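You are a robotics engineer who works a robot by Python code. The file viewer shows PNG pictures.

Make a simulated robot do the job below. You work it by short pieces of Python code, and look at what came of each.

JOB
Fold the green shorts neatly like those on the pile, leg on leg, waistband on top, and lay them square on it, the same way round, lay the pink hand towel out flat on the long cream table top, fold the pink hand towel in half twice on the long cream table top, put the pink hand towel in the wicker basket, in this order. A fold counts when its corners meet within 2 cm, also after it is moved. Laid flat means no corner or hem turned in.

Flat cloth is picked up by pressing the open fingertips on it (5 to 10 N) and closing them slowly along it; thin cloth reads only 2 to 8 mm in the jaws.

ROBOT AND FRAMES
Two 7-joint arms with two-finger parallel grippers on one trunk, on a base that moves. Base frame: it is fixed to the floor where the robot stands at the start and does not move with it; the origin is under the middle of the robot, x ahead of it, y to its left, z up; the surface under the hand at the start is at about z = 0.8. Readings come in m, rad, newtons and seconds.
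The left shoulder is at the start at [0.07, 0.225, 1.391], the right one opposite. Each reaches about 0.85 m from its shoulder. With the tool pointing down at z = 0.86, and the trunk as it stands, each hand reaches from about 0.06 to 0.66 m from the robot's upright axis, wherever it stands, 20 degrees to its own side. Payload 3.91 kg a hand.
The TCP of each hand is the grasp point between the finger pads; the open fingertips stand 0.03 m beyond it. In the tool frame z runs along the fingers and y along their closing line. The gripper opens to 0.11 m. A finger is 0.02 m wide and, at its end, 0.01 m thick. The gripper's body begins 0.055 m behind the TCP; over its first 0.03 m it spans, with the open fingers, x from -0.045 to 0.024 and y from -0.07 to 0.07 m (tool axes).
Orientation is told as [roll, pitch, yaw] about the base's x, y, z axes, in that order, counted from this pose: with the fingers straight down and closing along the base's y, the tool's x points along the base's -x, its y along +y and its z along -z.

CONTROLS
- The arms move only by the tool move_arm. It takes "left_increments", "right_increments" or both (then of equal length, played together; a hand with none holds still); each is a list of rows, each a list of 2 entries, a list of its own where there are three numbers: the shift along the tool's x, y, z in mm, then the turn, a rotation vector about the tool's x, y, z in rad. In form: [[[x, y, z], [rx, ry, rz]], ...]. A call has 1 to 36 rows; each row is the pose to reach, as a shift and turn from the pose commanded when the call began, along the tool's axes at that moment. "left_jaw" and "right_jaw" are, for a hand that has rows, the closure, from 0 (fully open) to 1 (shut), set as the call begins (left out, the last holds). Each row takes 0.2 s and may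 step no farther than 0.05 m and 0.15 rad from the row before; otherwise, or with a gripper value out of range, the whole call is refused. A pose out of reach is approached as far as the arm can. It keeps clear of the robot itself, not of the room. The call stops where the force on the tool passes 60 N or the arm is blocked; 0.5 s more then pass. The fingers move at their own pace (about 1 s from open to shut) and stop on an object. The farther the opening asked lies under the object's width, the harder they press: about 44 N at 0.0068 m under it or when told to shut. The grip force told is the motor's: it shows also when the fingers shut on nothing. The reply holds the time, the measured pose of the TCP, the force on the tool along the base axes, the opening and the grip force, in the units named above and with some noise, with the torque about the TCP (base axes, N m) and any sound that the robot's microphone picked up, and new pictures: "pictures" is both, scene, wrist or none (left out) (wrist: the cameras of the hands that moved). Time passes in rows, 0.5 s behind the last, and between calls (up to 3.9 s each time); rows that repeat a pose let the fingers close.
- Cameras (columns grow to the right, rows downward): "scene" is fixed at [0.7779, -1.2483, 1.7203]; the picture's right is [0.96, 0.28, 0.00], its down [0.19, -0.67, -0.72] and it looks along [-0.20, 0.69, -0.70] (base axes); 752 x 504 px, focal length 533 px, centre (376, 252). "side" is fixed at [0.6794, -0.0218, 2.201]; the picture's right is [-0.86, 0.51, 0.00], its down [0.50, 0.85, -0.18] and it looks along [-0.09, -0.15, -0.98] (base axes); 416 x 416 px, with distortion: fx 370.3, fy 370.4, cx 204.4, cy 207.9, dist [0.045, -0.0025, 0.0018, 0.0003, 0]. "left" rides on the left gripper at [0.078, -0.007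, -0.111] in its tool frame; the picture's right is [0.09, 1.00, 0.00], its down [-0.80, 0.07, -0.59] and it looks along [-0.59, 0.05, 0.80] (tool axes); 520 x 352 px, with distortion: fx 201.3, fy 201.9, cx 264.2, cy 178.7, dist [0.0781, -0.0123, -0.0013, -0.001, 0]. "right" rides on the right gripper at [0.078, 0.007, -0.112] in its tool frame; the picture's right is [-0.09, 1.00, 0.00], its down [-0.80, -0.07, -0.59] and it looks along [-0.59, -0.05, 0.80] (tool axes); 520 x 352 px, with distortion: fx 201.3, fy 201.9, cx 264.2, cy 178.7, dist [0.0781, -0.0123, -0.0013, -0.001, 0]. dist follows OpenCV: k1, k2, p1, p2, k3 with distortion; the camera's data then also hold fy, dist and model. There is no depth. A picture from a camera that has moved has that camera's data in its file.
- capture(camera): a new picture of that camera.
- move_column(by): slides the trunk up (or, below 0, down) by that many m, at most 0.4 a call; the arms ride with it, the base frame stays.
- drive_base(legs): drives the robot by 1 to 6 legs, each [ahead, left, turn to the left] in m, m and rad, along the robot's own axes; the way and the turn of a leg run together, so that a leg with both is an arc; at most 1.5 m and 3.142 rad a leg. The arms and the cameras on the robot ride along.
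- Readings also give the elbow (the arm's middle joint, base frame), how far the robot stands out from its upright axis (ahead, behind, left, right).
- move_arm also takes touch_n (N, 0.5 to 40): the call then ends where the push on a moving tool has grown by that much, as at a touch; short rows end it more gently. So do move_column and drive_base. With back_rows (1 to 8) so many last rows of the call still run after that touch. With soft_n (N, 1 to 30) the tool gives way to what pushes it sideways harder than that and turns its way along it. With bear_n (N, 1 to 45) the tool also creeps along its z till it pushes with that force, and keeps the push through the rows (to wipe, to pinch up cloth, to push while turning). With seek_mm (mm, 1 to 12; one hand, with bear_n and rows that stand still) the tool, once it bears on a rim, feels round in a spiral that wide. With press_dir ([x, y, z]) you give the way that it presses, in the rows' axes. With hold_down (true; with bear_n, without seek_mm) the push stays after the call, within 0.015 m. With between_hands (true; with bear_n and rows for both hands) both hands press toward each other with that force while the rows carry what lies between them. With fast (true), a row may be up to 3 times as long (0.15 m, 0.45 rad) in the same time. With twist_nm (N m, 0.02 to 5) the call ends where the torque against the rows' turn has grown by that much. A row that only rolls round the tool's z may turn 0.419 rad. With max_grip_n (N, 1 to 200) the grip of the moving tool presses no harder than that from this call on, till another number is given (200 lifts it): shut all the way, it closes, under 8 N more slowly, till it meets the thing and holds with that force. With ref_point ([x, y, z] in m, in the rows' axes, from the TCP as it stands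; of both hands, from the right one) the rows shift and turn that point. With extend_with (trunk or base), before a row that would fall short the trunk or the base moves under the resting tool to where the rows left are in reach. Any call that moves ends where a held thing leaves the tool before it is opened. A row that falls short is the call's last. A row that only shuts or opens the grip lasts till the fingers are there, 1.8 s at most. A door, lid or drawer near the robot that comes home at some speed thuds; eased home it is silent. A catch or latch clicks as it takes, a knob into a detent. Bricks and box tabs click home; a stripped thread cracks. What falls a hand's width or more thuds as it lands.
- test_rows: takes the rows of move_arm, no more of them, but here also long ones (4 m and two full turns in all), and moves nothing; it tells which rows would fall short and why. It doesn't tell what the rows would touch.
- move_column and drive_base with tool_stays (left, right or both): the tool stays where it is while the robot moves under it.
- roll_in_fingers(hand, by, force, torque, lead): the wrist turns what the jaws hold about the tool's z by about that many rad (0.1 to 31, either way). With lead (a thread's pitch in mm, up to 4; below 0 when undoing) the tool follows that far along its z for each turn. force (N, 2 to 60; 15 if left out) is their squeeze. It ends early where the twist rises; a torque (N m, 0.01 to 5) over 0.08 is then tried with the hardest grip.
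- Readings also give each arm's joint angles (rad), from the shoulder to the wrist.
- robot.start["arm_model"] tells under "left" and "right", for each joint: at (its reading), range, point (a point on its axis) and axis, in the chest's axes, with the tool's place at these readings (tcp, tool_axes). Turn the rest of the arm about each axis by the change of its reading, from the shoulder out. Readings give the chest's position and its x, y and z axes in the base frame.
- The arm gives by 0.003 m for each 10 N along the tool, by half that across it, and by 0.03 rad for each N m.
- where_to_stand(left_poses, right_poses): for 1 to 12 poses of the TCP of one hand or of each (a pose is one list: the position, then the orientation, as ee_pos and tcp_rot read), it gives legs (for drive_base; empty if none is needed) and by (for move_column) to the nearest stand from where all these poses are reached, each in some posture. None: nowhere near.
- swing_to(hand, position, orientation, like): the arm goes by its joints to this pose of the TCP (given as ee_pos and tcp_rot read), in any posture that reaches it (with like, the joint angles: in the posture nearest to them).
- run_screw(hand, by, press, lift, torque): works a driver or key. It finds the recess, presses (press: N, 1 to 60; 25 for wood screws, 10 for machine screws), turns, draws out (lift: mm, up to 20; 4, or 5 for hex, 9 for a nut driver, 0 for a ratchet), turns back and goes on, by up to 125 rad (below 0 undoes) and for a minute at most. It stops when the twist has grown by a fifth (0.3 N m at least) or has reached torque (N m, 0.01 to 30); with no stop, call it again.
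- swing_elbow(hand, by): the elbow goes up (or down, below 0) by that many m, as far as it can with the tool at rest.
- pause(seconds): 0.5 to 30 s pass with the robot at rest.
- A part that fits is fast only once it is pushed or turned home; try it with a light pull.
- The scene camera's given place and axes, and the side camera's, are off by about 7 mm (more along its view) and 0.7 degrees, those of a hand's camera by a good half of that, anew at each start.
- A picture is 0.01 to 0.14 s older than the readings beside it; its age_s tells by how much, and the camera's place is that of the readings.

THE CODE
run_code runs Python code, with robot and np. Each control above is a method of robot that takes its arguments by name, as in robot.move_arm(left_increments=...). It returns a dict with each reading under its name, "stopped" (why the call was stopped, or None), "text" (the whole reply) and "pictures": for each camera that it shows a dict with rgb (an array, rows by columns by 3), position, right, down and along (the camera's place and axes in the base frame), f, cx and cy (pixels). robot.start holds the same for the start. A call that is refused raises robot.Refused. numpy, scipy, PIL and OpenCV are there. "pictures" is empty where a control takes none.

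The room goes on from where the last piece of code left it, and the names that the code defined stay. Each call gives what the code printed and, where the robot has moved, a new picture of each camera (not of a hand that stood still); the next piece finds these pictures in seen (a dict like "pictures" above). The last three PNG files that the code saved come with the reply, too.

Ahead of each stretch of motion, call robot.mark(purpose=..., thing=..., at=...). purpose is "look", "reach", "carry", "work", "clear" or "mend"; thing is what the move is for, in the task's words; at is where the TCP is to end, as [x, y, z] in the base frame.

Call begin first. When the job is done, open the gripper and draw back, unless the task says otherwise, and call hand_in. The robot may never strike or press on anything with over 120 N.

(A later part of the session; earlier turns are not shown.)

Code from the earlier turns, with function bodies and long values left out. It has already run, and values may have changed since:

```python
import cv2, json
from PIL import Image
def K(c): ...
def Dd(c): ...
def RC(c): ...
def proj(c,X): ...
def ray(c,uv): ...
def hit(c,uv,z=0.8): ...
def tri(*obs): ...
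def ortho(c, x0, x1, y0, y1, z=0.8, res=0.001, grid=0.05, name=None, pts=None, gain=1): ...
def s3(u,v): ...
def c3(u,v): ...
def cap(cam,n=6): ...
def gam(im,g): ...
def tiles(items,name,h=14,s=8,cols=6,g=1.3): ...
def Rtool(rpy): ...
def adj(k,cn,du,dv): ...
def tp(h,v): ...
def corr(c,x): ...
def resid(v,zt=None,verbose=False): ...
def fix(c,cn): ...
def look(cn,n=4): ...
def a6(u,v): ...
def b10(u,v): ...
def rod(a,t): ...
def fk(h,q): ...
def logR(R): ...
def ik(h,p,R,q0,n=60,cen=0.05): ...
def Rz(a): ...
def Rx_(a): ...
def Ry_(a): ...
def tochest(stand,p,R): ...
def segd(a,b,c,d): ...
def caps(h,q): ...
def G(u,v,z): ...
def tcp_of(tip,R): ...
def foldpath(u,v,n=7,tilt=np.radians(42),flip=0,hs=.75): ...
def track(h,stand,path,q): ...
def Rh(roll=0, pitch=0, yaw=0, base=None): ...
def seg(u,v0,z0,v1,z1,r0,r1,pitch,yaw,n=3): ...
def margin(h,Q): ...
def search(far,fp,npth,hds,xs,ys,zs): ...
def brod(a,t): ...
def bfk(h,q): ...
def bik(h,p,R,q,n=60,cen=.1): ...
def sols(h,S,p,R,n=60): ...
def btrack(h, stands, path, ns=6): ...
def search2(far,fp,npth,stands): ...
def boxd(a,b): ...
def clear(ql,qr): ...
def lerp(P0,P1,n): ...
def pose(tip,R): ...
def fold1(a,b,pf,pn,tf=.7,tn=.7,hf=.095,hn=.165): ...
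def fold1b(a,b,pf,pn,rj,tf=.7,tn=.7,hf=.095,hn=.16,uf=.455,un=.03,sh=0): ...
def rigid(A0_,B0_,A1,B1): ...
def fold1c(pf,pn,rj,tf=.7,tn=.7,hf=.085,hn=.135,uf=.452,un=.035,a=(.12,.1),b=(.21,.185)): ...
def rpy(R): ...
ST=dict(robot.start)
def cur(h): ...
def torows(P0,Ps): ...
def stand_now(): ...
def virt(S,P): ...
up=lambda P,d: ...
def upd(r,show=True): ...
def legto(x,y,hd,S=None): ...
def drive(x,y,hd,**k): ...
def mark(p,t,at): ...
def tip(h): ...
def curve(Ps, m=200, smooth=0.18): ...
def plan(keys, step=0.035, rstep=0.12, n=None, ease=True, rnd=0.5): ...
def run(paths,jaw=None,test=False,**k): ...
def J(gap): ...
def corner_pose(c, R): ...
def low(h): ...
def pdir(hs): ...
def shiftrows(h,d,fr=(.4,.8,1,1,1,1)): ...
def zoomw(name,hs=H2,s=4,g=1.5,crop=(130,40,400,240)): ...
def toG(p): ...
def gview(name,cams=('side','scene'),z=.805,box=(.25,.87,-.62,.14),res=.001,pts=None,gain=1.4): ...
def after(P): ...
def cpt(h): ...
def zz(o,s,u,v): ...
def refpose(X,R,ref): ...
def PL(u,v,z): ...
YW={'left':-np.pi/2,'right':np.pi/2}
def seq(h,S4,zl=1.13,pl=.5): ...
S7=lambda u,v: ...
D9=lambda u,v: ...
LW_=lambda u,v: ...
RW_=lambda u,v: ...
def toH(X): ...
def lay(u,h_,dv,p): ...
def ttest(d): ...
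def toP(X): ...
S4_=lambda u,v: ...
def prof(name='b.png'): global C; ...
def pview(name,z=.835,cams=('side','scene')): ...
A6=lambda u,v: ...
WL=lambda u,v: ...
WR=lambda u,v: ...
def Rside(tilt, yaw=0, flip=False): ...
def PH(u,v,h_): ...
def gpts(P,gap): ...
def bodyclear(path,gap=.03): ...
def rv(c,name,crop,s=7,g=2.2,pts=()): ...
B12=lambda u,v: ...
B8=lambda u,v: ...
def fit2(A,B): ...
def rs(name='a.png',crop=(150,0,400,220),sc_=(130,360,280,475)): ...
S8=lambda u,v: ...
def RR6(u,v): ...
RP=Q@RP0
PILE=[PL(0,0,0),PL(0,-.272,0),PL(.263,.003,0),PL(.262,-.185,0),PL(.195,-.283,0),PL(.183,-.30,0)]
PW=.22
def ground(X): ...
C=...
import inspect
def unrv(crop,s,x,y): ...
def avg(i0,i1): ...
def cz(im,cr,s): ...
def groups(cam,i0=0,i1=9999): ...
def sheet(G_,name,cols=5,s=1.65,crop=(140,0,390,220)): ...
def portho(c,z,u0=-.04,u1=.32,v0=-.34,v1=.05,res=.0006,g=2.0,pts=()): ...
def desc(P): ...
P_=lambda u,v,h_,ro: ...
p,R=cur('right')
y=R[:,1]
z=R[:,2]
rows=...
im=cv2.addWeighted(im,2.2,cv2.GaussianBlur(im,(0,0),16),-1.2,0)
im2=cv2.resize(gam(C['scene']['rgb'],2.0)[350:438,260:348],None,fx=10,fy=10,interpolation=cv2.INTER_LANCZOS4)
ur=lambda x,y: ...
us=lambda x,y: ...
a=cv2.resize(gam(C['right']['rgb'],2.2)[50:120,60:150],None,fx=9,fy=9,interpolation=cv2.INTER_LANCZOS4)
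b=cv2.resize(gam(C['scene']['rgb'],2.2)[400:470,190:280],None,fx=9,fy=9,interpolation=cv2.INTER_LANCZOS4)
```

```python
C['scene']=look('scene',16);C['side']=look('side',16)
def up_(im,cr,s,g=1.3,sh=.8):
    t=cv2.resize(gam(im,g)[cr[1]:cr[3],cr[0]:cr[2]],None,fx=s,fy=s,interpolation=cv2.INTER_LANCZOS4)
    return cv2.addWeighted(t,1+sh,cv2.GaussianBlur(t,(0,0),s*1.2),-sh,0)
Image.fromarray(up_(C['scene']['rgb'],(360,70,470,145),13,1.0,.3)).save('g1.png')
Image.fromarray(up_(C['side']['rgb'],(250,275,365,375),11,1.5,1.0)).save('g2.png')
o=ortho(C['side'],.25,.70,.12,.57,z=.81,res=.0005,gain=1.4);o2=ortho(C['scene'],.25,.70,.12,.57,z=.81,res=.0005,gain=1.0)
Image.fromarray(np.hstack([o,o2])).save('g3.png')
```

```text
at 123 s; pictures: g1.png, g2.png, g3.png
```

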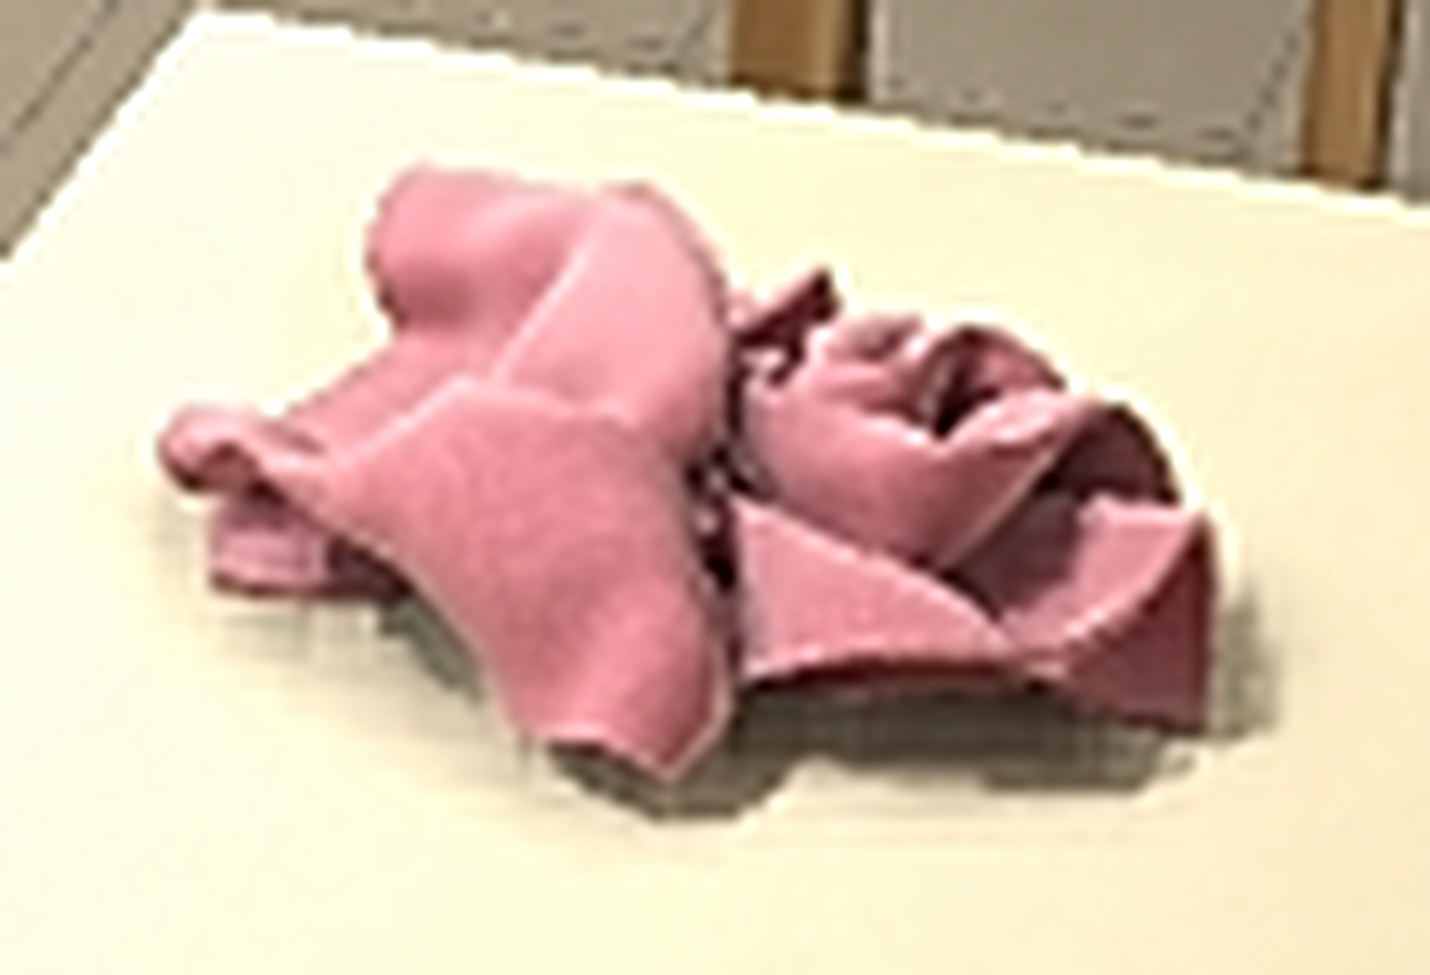

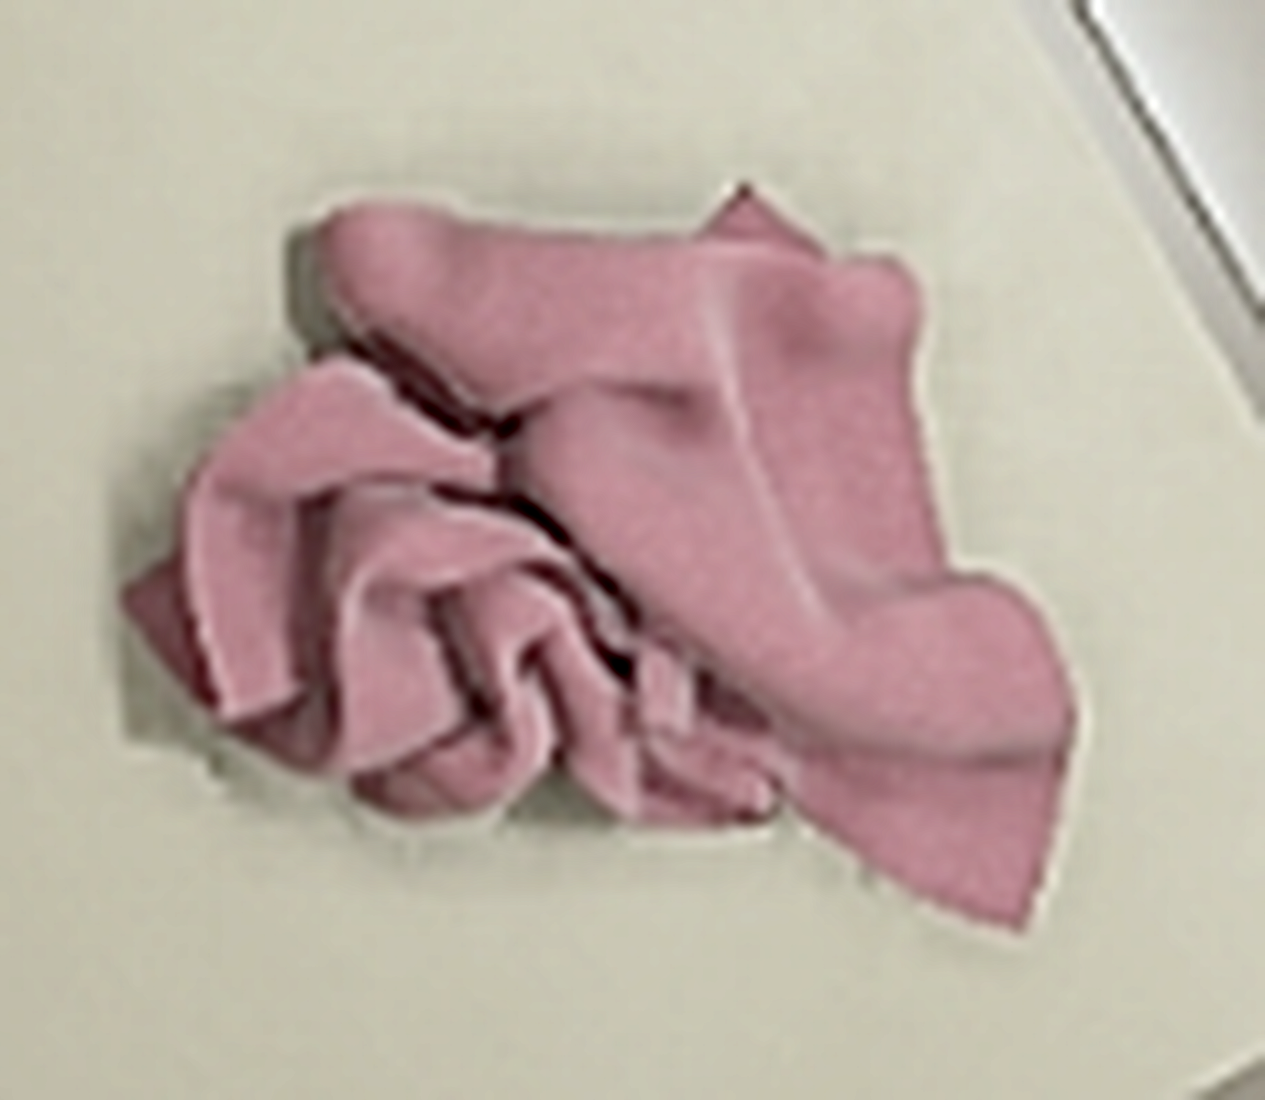

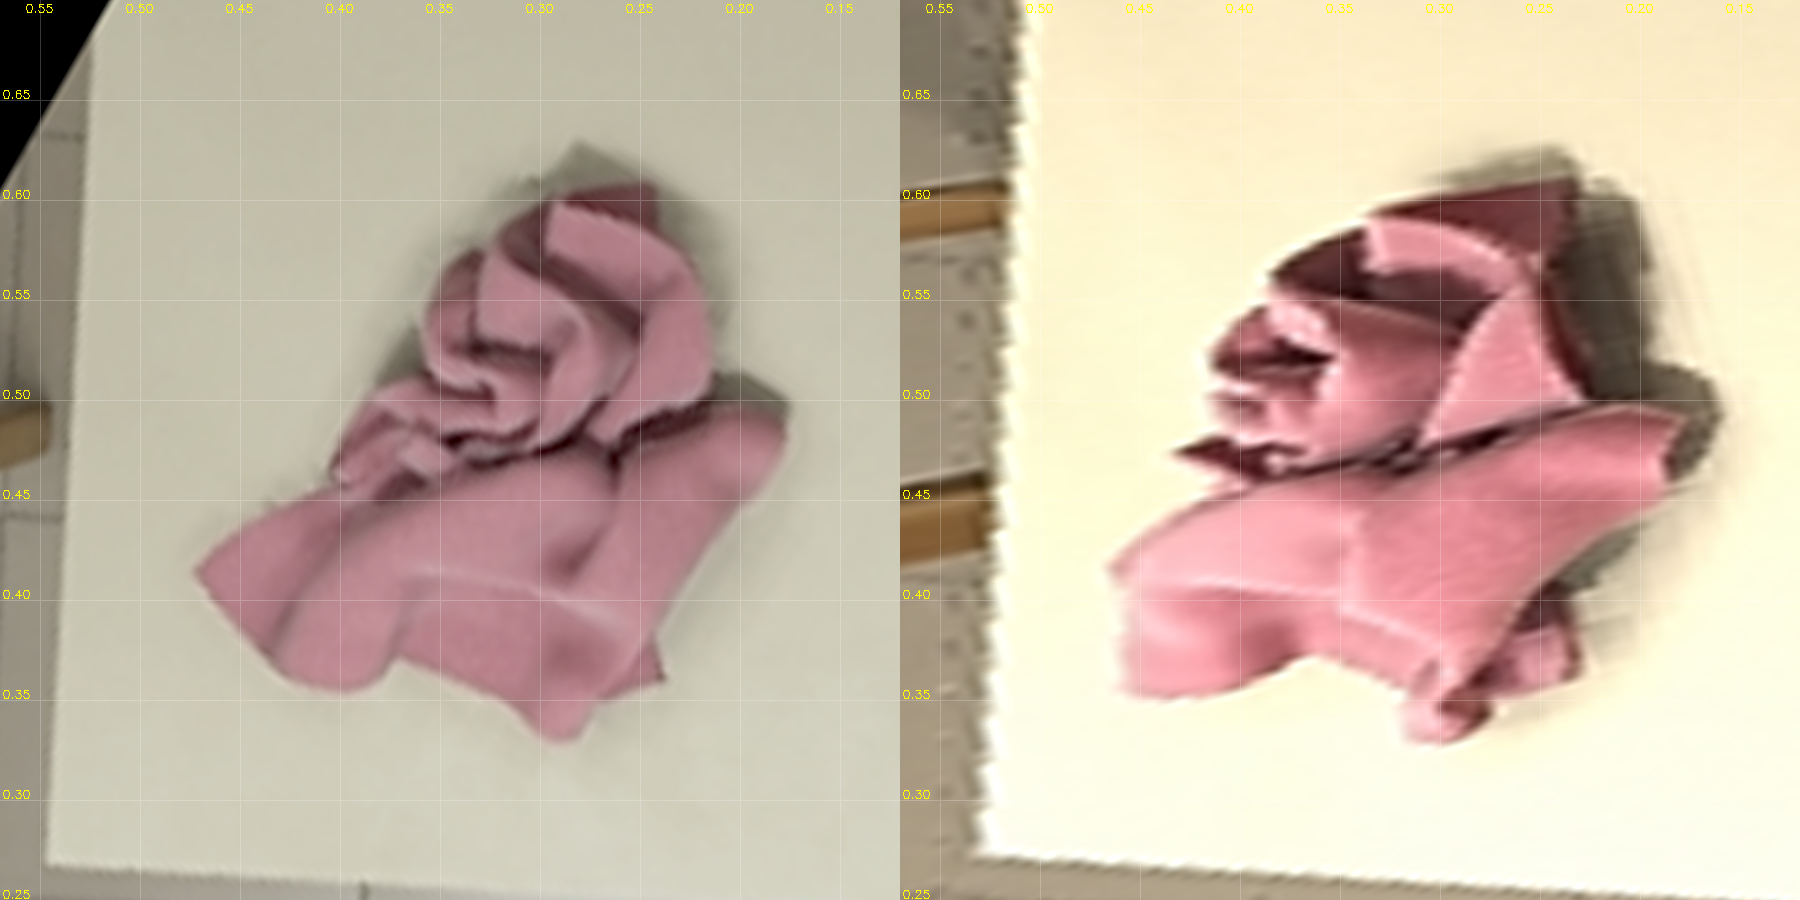

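```python
g2p=lambda x,y:np.array([250+(x+.5)/11-.5,275+(y+.5)/11-.5]);g1p=lambda x,y:np.array([360+(x+.5)/13-.5,70+(y+.5)/13-.5])
for k,(a,b) in dict(B=((745,185),(212,590)),C=((122,598),(1205,725)),hump=((880,280),(190,430)),top=((590,440),(660,300)),ridge=((720,290),(400,430))).items():
    o=tri((C['side'],g2p(*a)),(C['scene'],g1p(*b)));print(k,o[0].round(4),o[1])
TA=hit(C['side'],g2p(1027,932),.803);TA1=hit(C['side'],g2p(1062,765),.803);TA2=hit(C['side'],g2p(900,880),.803)
TB=hit(C['side'],g2p(745,185),.803);TB1=hit(C['side'],g2p(825,255),.803);TB2=hit(C['side'],g2p(695,238),.803)
un=lambda v:np.array(v)/np.linalg.norm(v)
print(TA,un(TA1-TA),un(TA2-TA));print(TB,un(TB1-TB),un(TB2-TB))
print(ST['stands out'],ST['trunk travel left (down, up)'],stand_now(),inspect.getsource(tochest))
I3=np.eye(3)
SP=(-0.08,0.30,-0.057,stand_now()[3])
PA=pose(np.r_[TA[:2]+[-.005,-.02],.93],Rh(0,0,-2.43,I3));PB=pose(np.r_[TB[:2]+[0,0.005],.94],Rh(0,0,1.87,I3))
vA,vB=virt(SP,PA),virt(SP,PB);print(vA[0],vB[0])
pr=cur('right');midR=((pr[0]+vB[0])/2+[-.01,-.015,.03],lerp(pr,vB,5)[1][1]);pl_=cur('left');midL=((pl_[0]+vA[0])/2+[0,0,.01],lerp(pl_,vA,5)[1][1])
path=plan({'left':[midL,vA],'right':[midR,vB]},rstep=.135)
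print(len(path['left']),ttest(path),bodyclear(path['right'],.04),bodyclear(path['left'],.04))
```

```text
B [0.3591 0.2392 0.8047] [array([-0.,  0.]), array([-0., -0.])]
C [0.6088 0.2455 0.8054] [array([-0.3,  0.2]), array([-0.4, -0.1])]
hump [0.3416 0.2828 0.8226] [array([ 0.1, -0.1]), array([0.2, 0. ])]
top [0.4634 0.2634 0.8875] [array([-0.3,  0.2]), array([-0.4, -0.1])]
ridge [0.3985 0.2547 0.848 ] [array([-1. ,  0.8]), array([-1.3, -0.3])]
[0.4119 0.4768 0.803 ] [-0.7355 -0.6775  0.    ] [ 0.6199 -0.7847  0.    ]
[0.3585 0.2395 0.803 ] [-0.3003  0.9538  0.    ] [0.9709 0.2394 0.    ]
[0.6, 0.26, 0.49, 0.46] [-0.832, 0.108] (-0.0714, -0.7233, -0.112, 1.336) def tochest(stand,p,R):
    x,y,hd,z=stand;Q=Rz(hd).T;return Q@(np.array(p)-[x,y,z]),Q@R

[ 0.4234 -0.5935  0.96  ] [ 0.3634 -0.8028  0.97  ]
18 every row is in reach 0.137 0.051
at 123 s; pictures: scene, side
```

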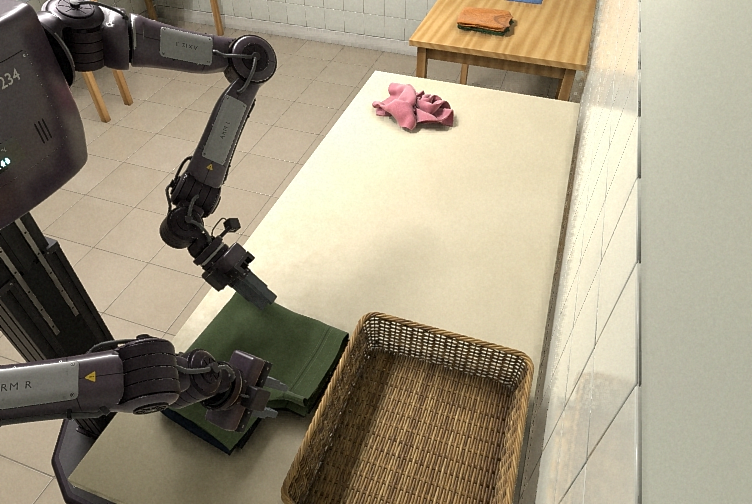

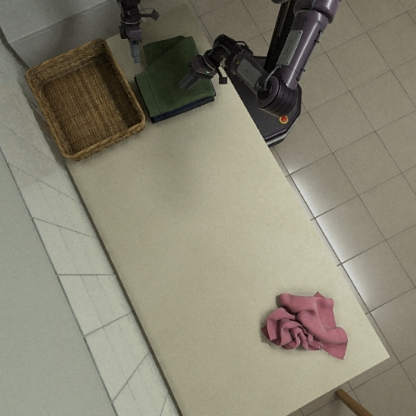

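```python
RT=Rz(-0.057)
for ah in(.40,.55,.68):
  for z in(1.25,1.4,1.5):
    o=[]
    for pt in(0,.4,.8,1.2):
        ok=[]
        for h,sy in(('left',.17),('right',-.17)):
            P=pose(np.array([ah,sy,z]),Rh(0,pt,YW[h],I3));s=sols(h,(0,0,0,1.44),*P)
            ok.append(len(s) if not isinstance(s,tuple) else len(s[0]))
        o.append(ok)
    print(ah,z,o)
```

```text
0.4 1.25 [[2, 2], [2, 2], [0, 0], [0, 0]]
0.4 1.4 [[1, 1], [2, 2], [0, 0], [0, 0]]
0.4 1.5 [[0, 0], [1, 1], [1, 1], [0, 0]]
0.55 1.25 [[1, 1], [2, 2], [4, 5], [6, 5]]
0.55 1.4 [[1, 1], [1, 2], [2, 2], [6, 6]]
0.55 1.5 [[0, 0], [1, 1], [2, 2], [4, 5]]
0.68 1.25 [[1, 2], [4, 4], [6, 6], [7, 5]]
0.68 1.4 [[2, 0], [1, 1], [5, 6], [6, 7]]
0.68 1.5 [[0, 0], [1, 1], [2, 3], [7, 7]]
at 123 s; pictures: none, as the robot has not moved
```

```python
mark('reach','pink hand towel',PA[0])
r=run(path,jaw={'left':J(.04),'right':J(.04)})
if r is None or not ST['stopped']:
    r=drive(*SP[:3])
print(tip('left'),tip('right'))
for cn in ('left','right','side','scene'):C[cn]=look(cn,6)
Image.fromarray(np.hstack([up_(C['left']['rgb'],(90,0,430,230),3,1.3,.5),up_(C['right']['rgb'],(90,0,430,230),3,1.3,.5)])).save('h1.png')
Image.fromarray(np.hstack([portho(C['side'],.02,pts=PILE),portho(C['scene'],.02,pts=PILE)])).save('h2.png')
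```

```text
t 127.4 stopped: None base [-0.0714, -0.7233, -0.112] chest z 1.3366
  left [0.4247, -0.5931, 0.9597] [0.003, 0.0, -2.482] F [0.3, -1.0, -1.1] gap 0.0405 0.2 q [1.368, 0.712, -1.655, 1.646, -1.36, -0.173, 0.12]
  right [0.3633, -0.8021, 0.9692] [0.0, 0.002, 1.812] F [1.6, -1.1, -1.6] gap 0.0399 0.1 q [1.531, 0.302, -1.855, 1.648, -1.278, -0.065, 0.991]
  >> ["left joints allow a turn about the tool's z of: [3.316, -2.793]", "right joints allow a turn about the tool's z of: [2.094, -4.363]"]
t 133.1 stopped: None base [-0.086, 0.3022, -0.046] chest z 1.3366
  left [0.4018, 0.4628, 0.9592] [0.003, -0.002, -2.419] F [1.1, 0.1, -0.2] gap 0.0405 0.2 q [1.367, 0.712, -1.655, 1.646, -1.36, -0.173, 0.122]
  right [0.3543, 0.2495, 0.9695] [0.002, 0.003, 1.874] F [0.6, 0.3, -1.3] gap 0.0399 0.1 q [1.532, 0.307, -1.855, 1.649, -1.278, -0.065, 0.99]
[0.4018 0.4627 0.9292] [0.3543 0.2494 0.9395]
at 133 s; pictures: scene, right, left, side, h2.png
```

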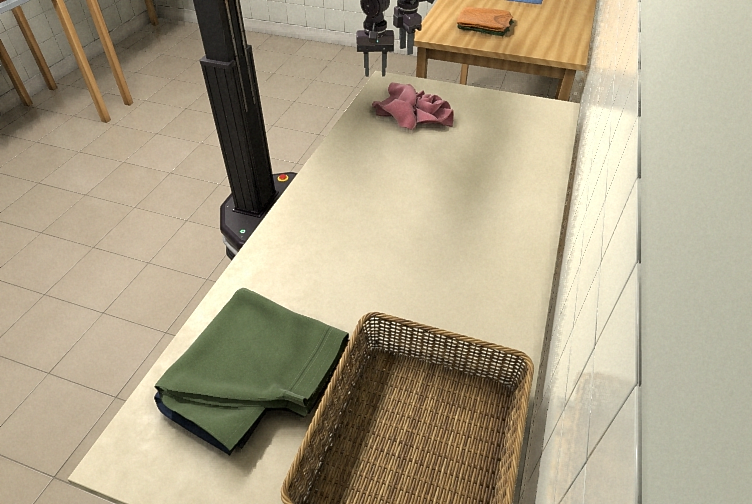

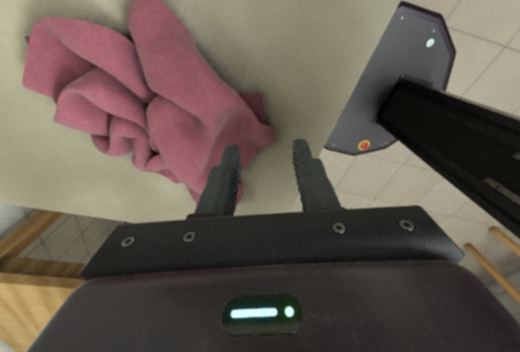

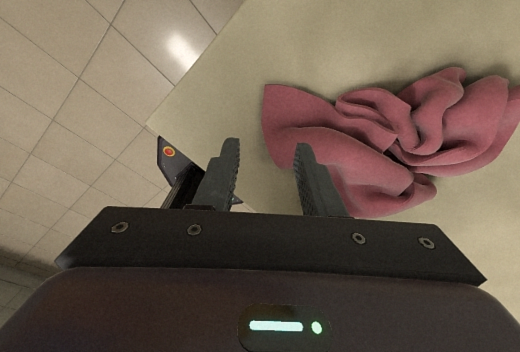

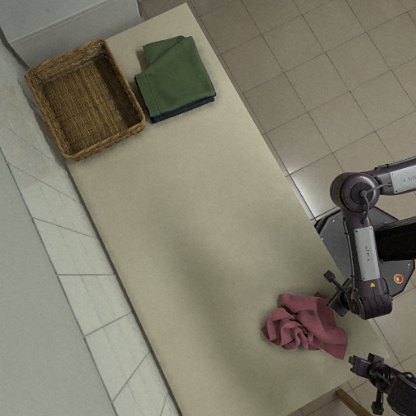

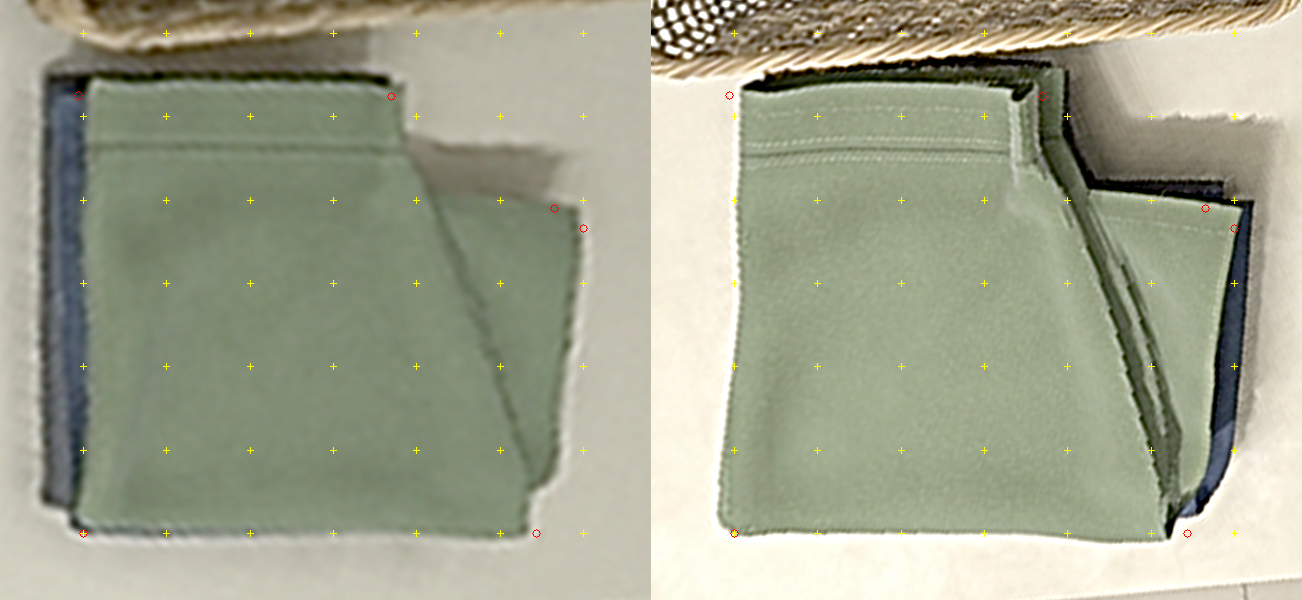

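```python
Image.fromarray(up_(C['left']['rgb'],(230,50,520,230),6,1.7,.6)).save('i1.png')
Image.fromarray(up_(C['right']['rgb'],(10,0,310,220),6,1.5,.6)).save('i2.png')
Ct0={k:C[k] for k in C}
```

```text
at 133 s; pictures: i1.png, i2.png
```

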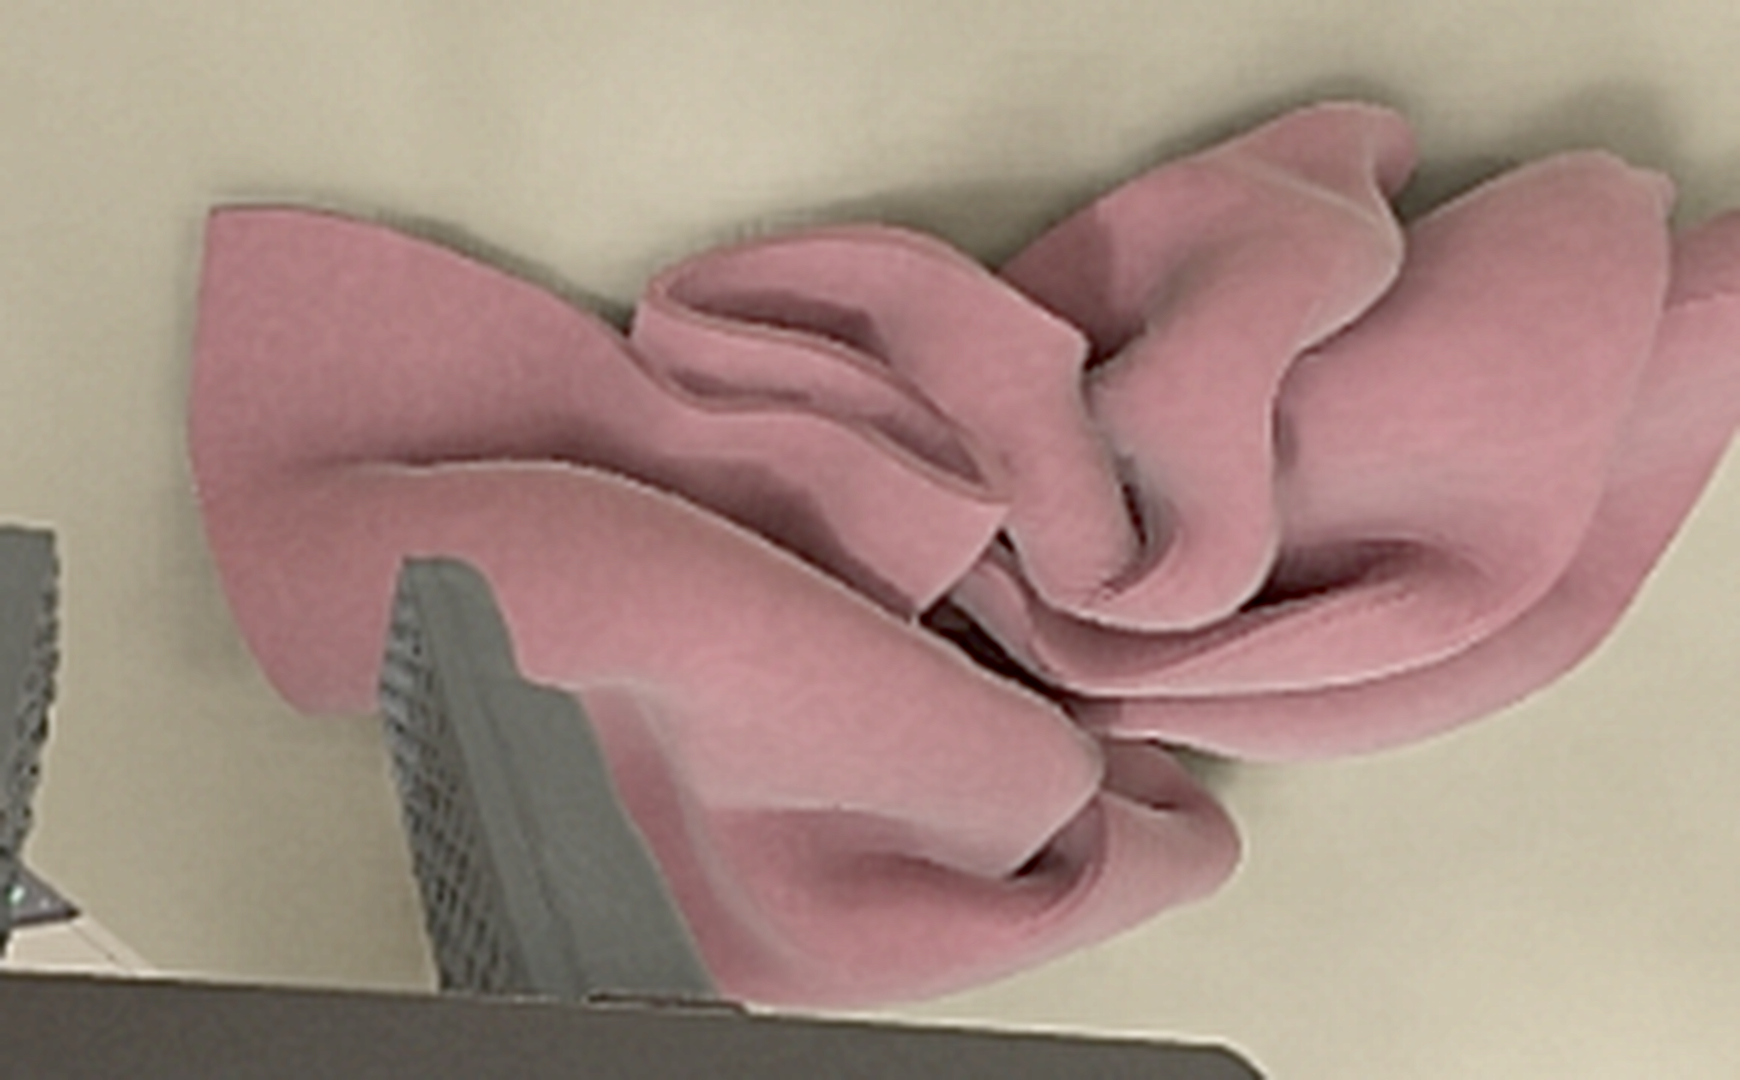

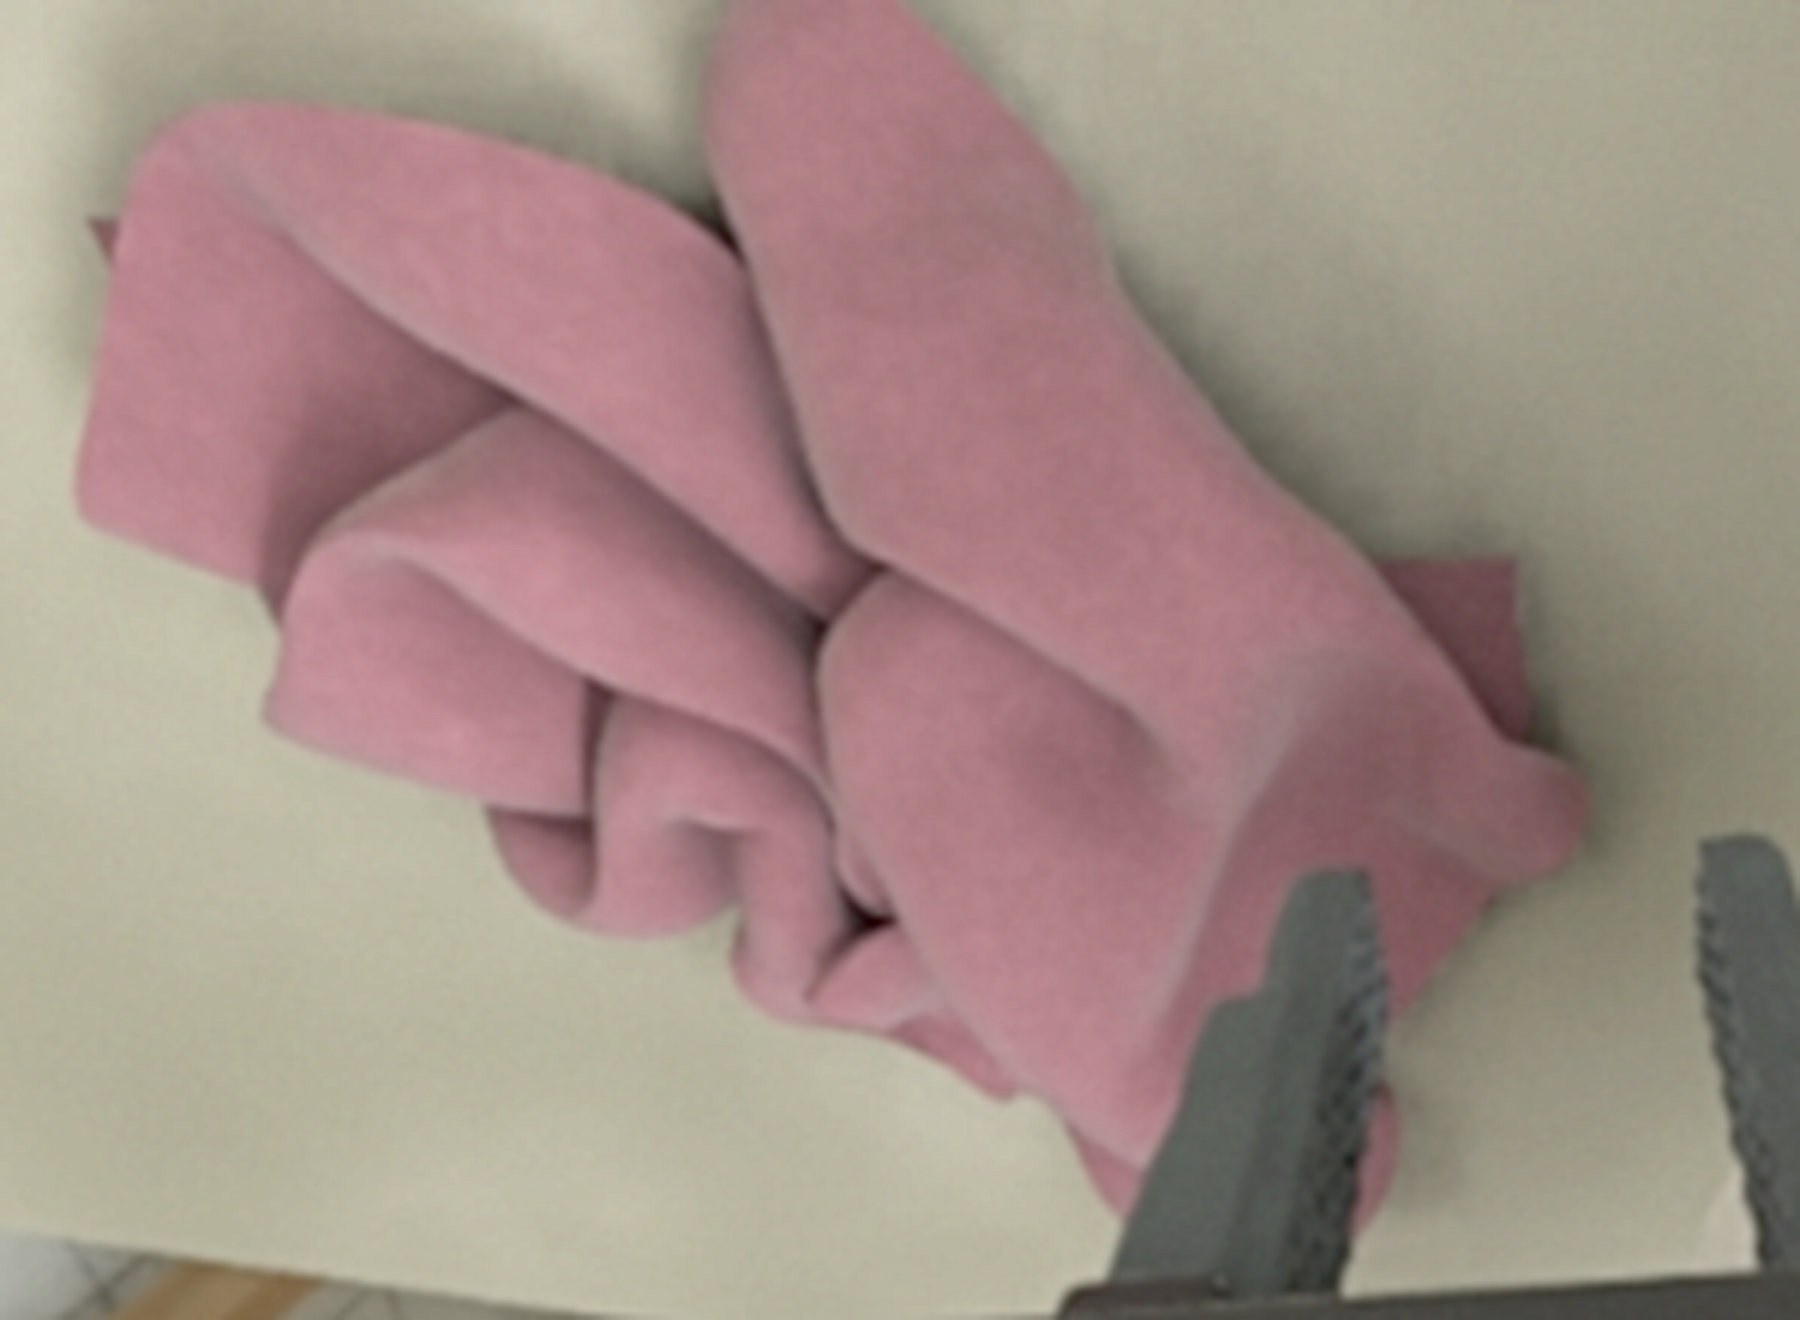

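```python
i1=lambda x,y:np.array([230+(x+.5)/6-.5,50+(y+.5)/6-.5]);i2=lambda x,y:np.array([10+(x+.5)/6-.5,(y+.5)/6-.5])
o=tri((C['left'],i1(208,208)),(C['side'],g2p(1027,932)));print('A',o)
for z in(.802,.808):print(z,[hit(C['left'],i1(*p),z).round(4) for p in[(208,208),(195,330),(190,440),(320,210),(450,243),(630,345),(400,468),(550,460)]])
o=tri((C['right'],i2(1517,558)),(C['scene'],g1p(212,590)));print('B',o)
for z in(.802,):print(z,[hit(C['right'],i2(*p),z).round(4) for p in[(1517,558),(1380,565),(1530,745)]])
```

```text
A (array([0.4134, 0.4765, 0.8039]), [array([-0.7,  1. ]), array([-0.3,  0.2])])
0.802 [array([0.4145, 0.4764, 0.802 ]), array([0.3966, 0.4618, 0.802 ]), array([0.3795, 0.4458, 0.802 ]), array([0.4301, 0.4608, 0.802 ]), array([0.4448, 0.4381, 0.802 ]), array([0.4597, 0.3957, 0.802 ]), array([0.4089, 0.4084, 0.802 ]), array([0.4339, 0.3864, 0.802 ])]
0.808 [array([0.4153, 0.4773, 0.808 ]), array([0.3978, 0.463 , 0.808 ]), array([0.3811, 0.4475, 0.808 ]), array([0.4305, 0.4621, 0.808 ]), array([0.4449, 0.4399, 0.808 ]), array([0.4595, 0.3985, 0.808 ]), array([0.4098, 0.4109, 0.808 ]), array([0.4342, 0.3894, 0.808 ])]
B (array([0.3601, 0.238 , 0.8055]), [array([ 0.4, -0. ]), array([ 0.1, -0. ])])
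0.802 [array([0.3604, 0.2389, 0.802 ]), array([0.3885, 0.2467, 0.802 ]), array([0.349 , 0.2778, 0.802 ])]
at 133 s; pictures: none, as the robot has not moved
```

```python
TA=np.array([.4142,.4765,.8]);eA=np.array([-.757,-.653,0]);nA=np.array([.653,-.757,0])
RA=Rh(0,0,np.arctan2(-nA[0],nA[1]),I3);print(np.arctan2(-nA[0],nA[1]))
gA=TA+eA*.016+nA*.017
def descend(h,X,R,zend=.8005,first=None):
    # smooth way down to tip X, last rows short
    top=pose(np.r_[X[:2],zend+.035],R)
    L=plan({h:([first] if first else [])+[top]},ease=False,step=.03)[h]
    return L+[pose(np.r_[X[:2],zend+d],R) for d in(.018,.008,.003,0)]
rows=descend('left',gA,RA)
p0=cur('left');rows=[lerp(p0,rows[0],3)[1]]+rows
mark('reach','pink hand towel',rows[-1][0])
r=run({'left':rows},jaw={'left':J(.046)})
print(tip('left'))
a=look('left',2)
rows=shiftrows('left',nA*.018,fr=(.1,.45,.8,1,1,1))
r=run({'left':rows},jaw={'left':1},bear_n=7)
print(tip('left'))
b=look('left',3)
Image.fromarray(np.hstack([up_(x['rgb'],(170,40,400,230),4,1.7,.6) for x in(a,b)])).save('i3.png')
```

```text
-2.4298200318576293
t 135.2 stopped: None base [-0.086, 0.3018, -0.046] chest z 1.3364
  left [0.4134, 0.4521, 0.8332] [0.005, 0.002, -2.428] F [-0.1, 0.5, 5.7] gap 0.0463 0.1 q [1.208, 0.539, -1.82, 1.316, -1.061, -0.199, -0.044]
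  right [0.3536, 0.2483, 0.9699] [0.0, 0.003, 1.874] F [1.0, -0.2, -1.6] gap 0.0399 0.1 q [1.532, 0.304, -1.855, 1.648, -1.279, -0.065, 0.99]
  >> ["left joints allow a turn about the tool's z of: [3.316, -6.283]"]
[0.4135 0.452  0.8032]
t 137.2 stopped: None base [-0.086, 0.3018, -0.046] chest z 1.3363
  left [0.4262, 0.4379, 0.8331] [0.009, 0.002, -2.428] F [-0.2, 0.5, 7.4] gap 0.0041 44.1 q [1.21, 0.482, -1.812, 1.246, -1.07, -0.182, -0.052]
  right [0.3542, 0.2481, 0.9695] [0.0, 0.002, 1.874] F [1.1, 0.1, -1.5] gap 0.0399 0.1 q [1.532, 0.304, -1.855, 1.648, -1.279, -0.063, 0.99]
  >> ["left joints allow a turn about the tool's z of: [3.316, -6.109]"]
[0.4264 0.4377 0.8031]
at 137 s; pictures: scene, left, side, i3.png
```

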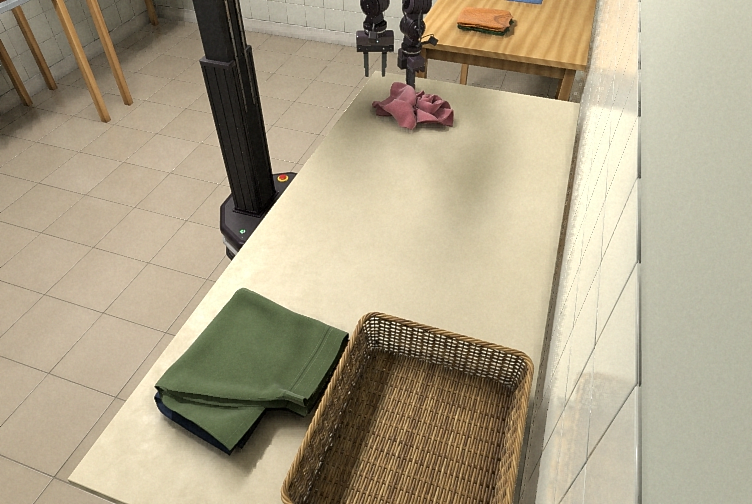

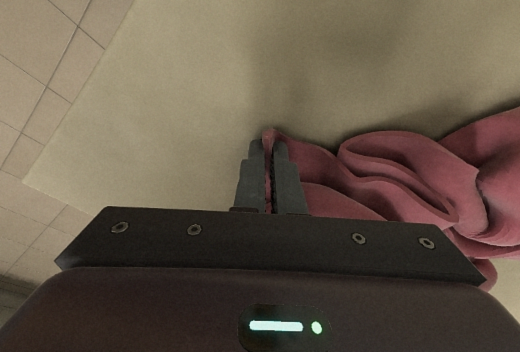

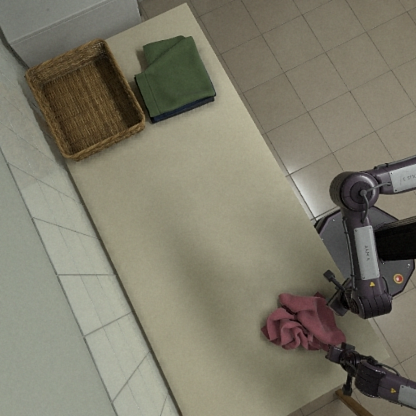

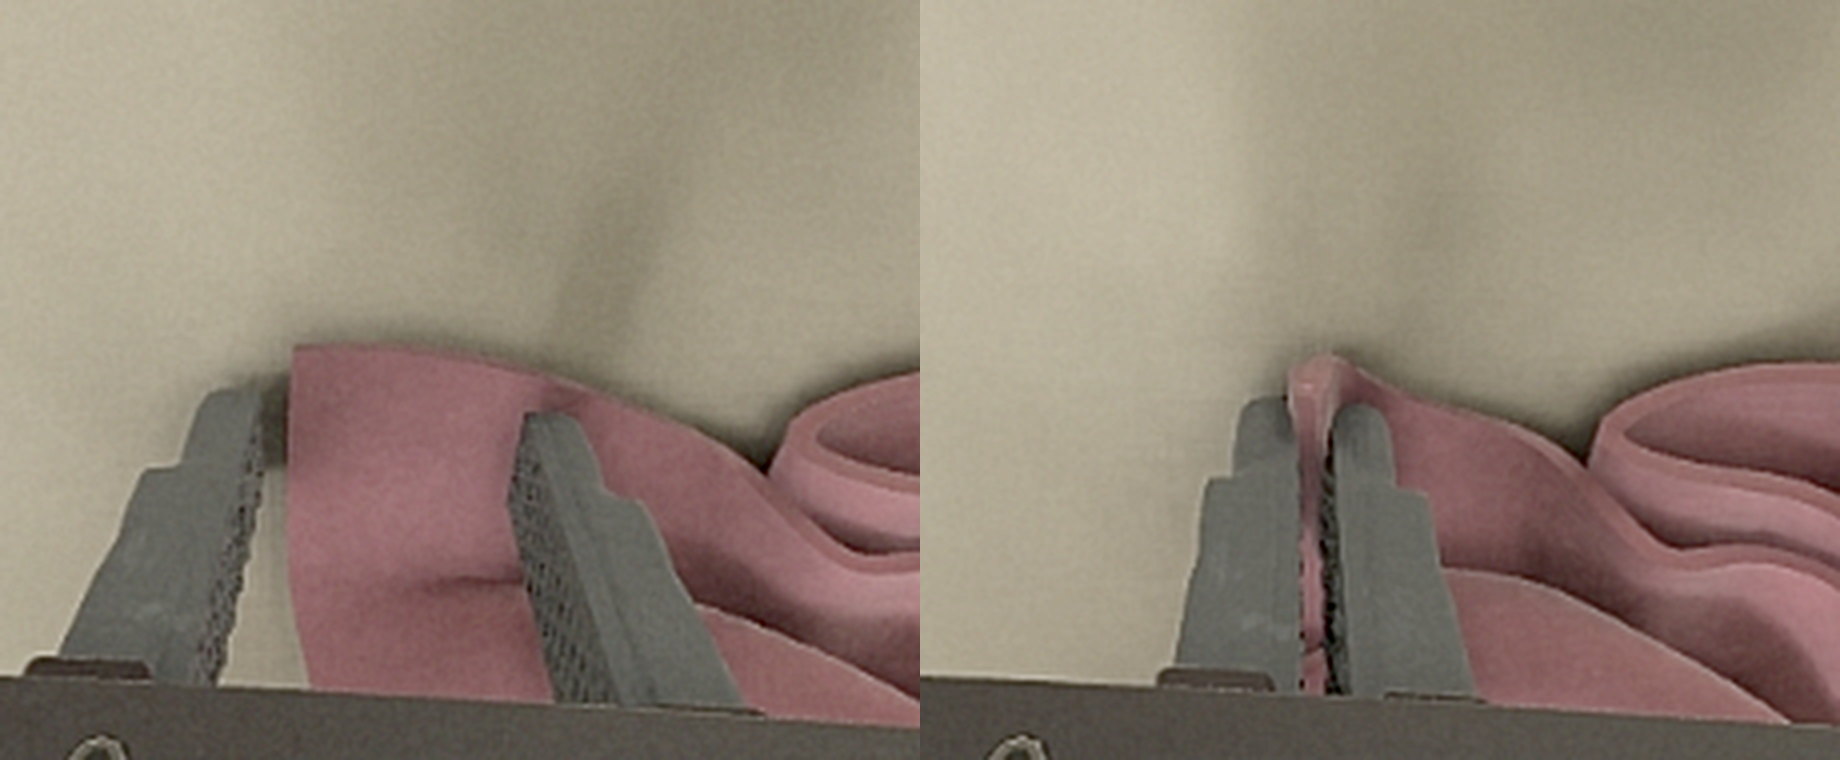

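```python
k1=pose([.42,.455,.85],Rh(0,0,-2.25,I3));k2=pose([.365,.52,.96],Rh(0,0,-1.55,I3))
pth=plan({'left':[k1,k2]},step=.03)
mark('work','pink hand towel',k2[0])
r=run(pth)
for cn in ('left','right','side','scene'):C[cn]=look(cn,3)
Image.fromarray(np.hstack([up_(C['right']['rgb'],(110,0,350,220),4,1.5,.6),up_(C['scene']['rgb'],(350,35,470,145),8,1.2,.3)])).save('i4.png')
```

```text
t 139.7 stopped: None base [-0.086, 0.3018, -0.046] chest z 1.3379
  left [0.3649, 0.5199, 0.9883] [-0.007, 0.011, -1.553] F [0.6, -0.3, -0.8] gap 0.0041 44.0 q [1.567, 0.925, -1.847, 1.876, -1.314, -0.089, 1.007]
  right [0.3546, 0.2485, 0.9692] [0.002, 0.003, 1.874] F [2.1, -0.1, -1.4] gap 0.0399 0.1 q [1.529, 0.304, -1.857, 1.644, -1.276, -0.066, 0.988]
  >> ["left joints allow a turn about the tool's z of: [4.189, -1.92]"]
at 140 s; pictures: scene, left, side, i4.png
```

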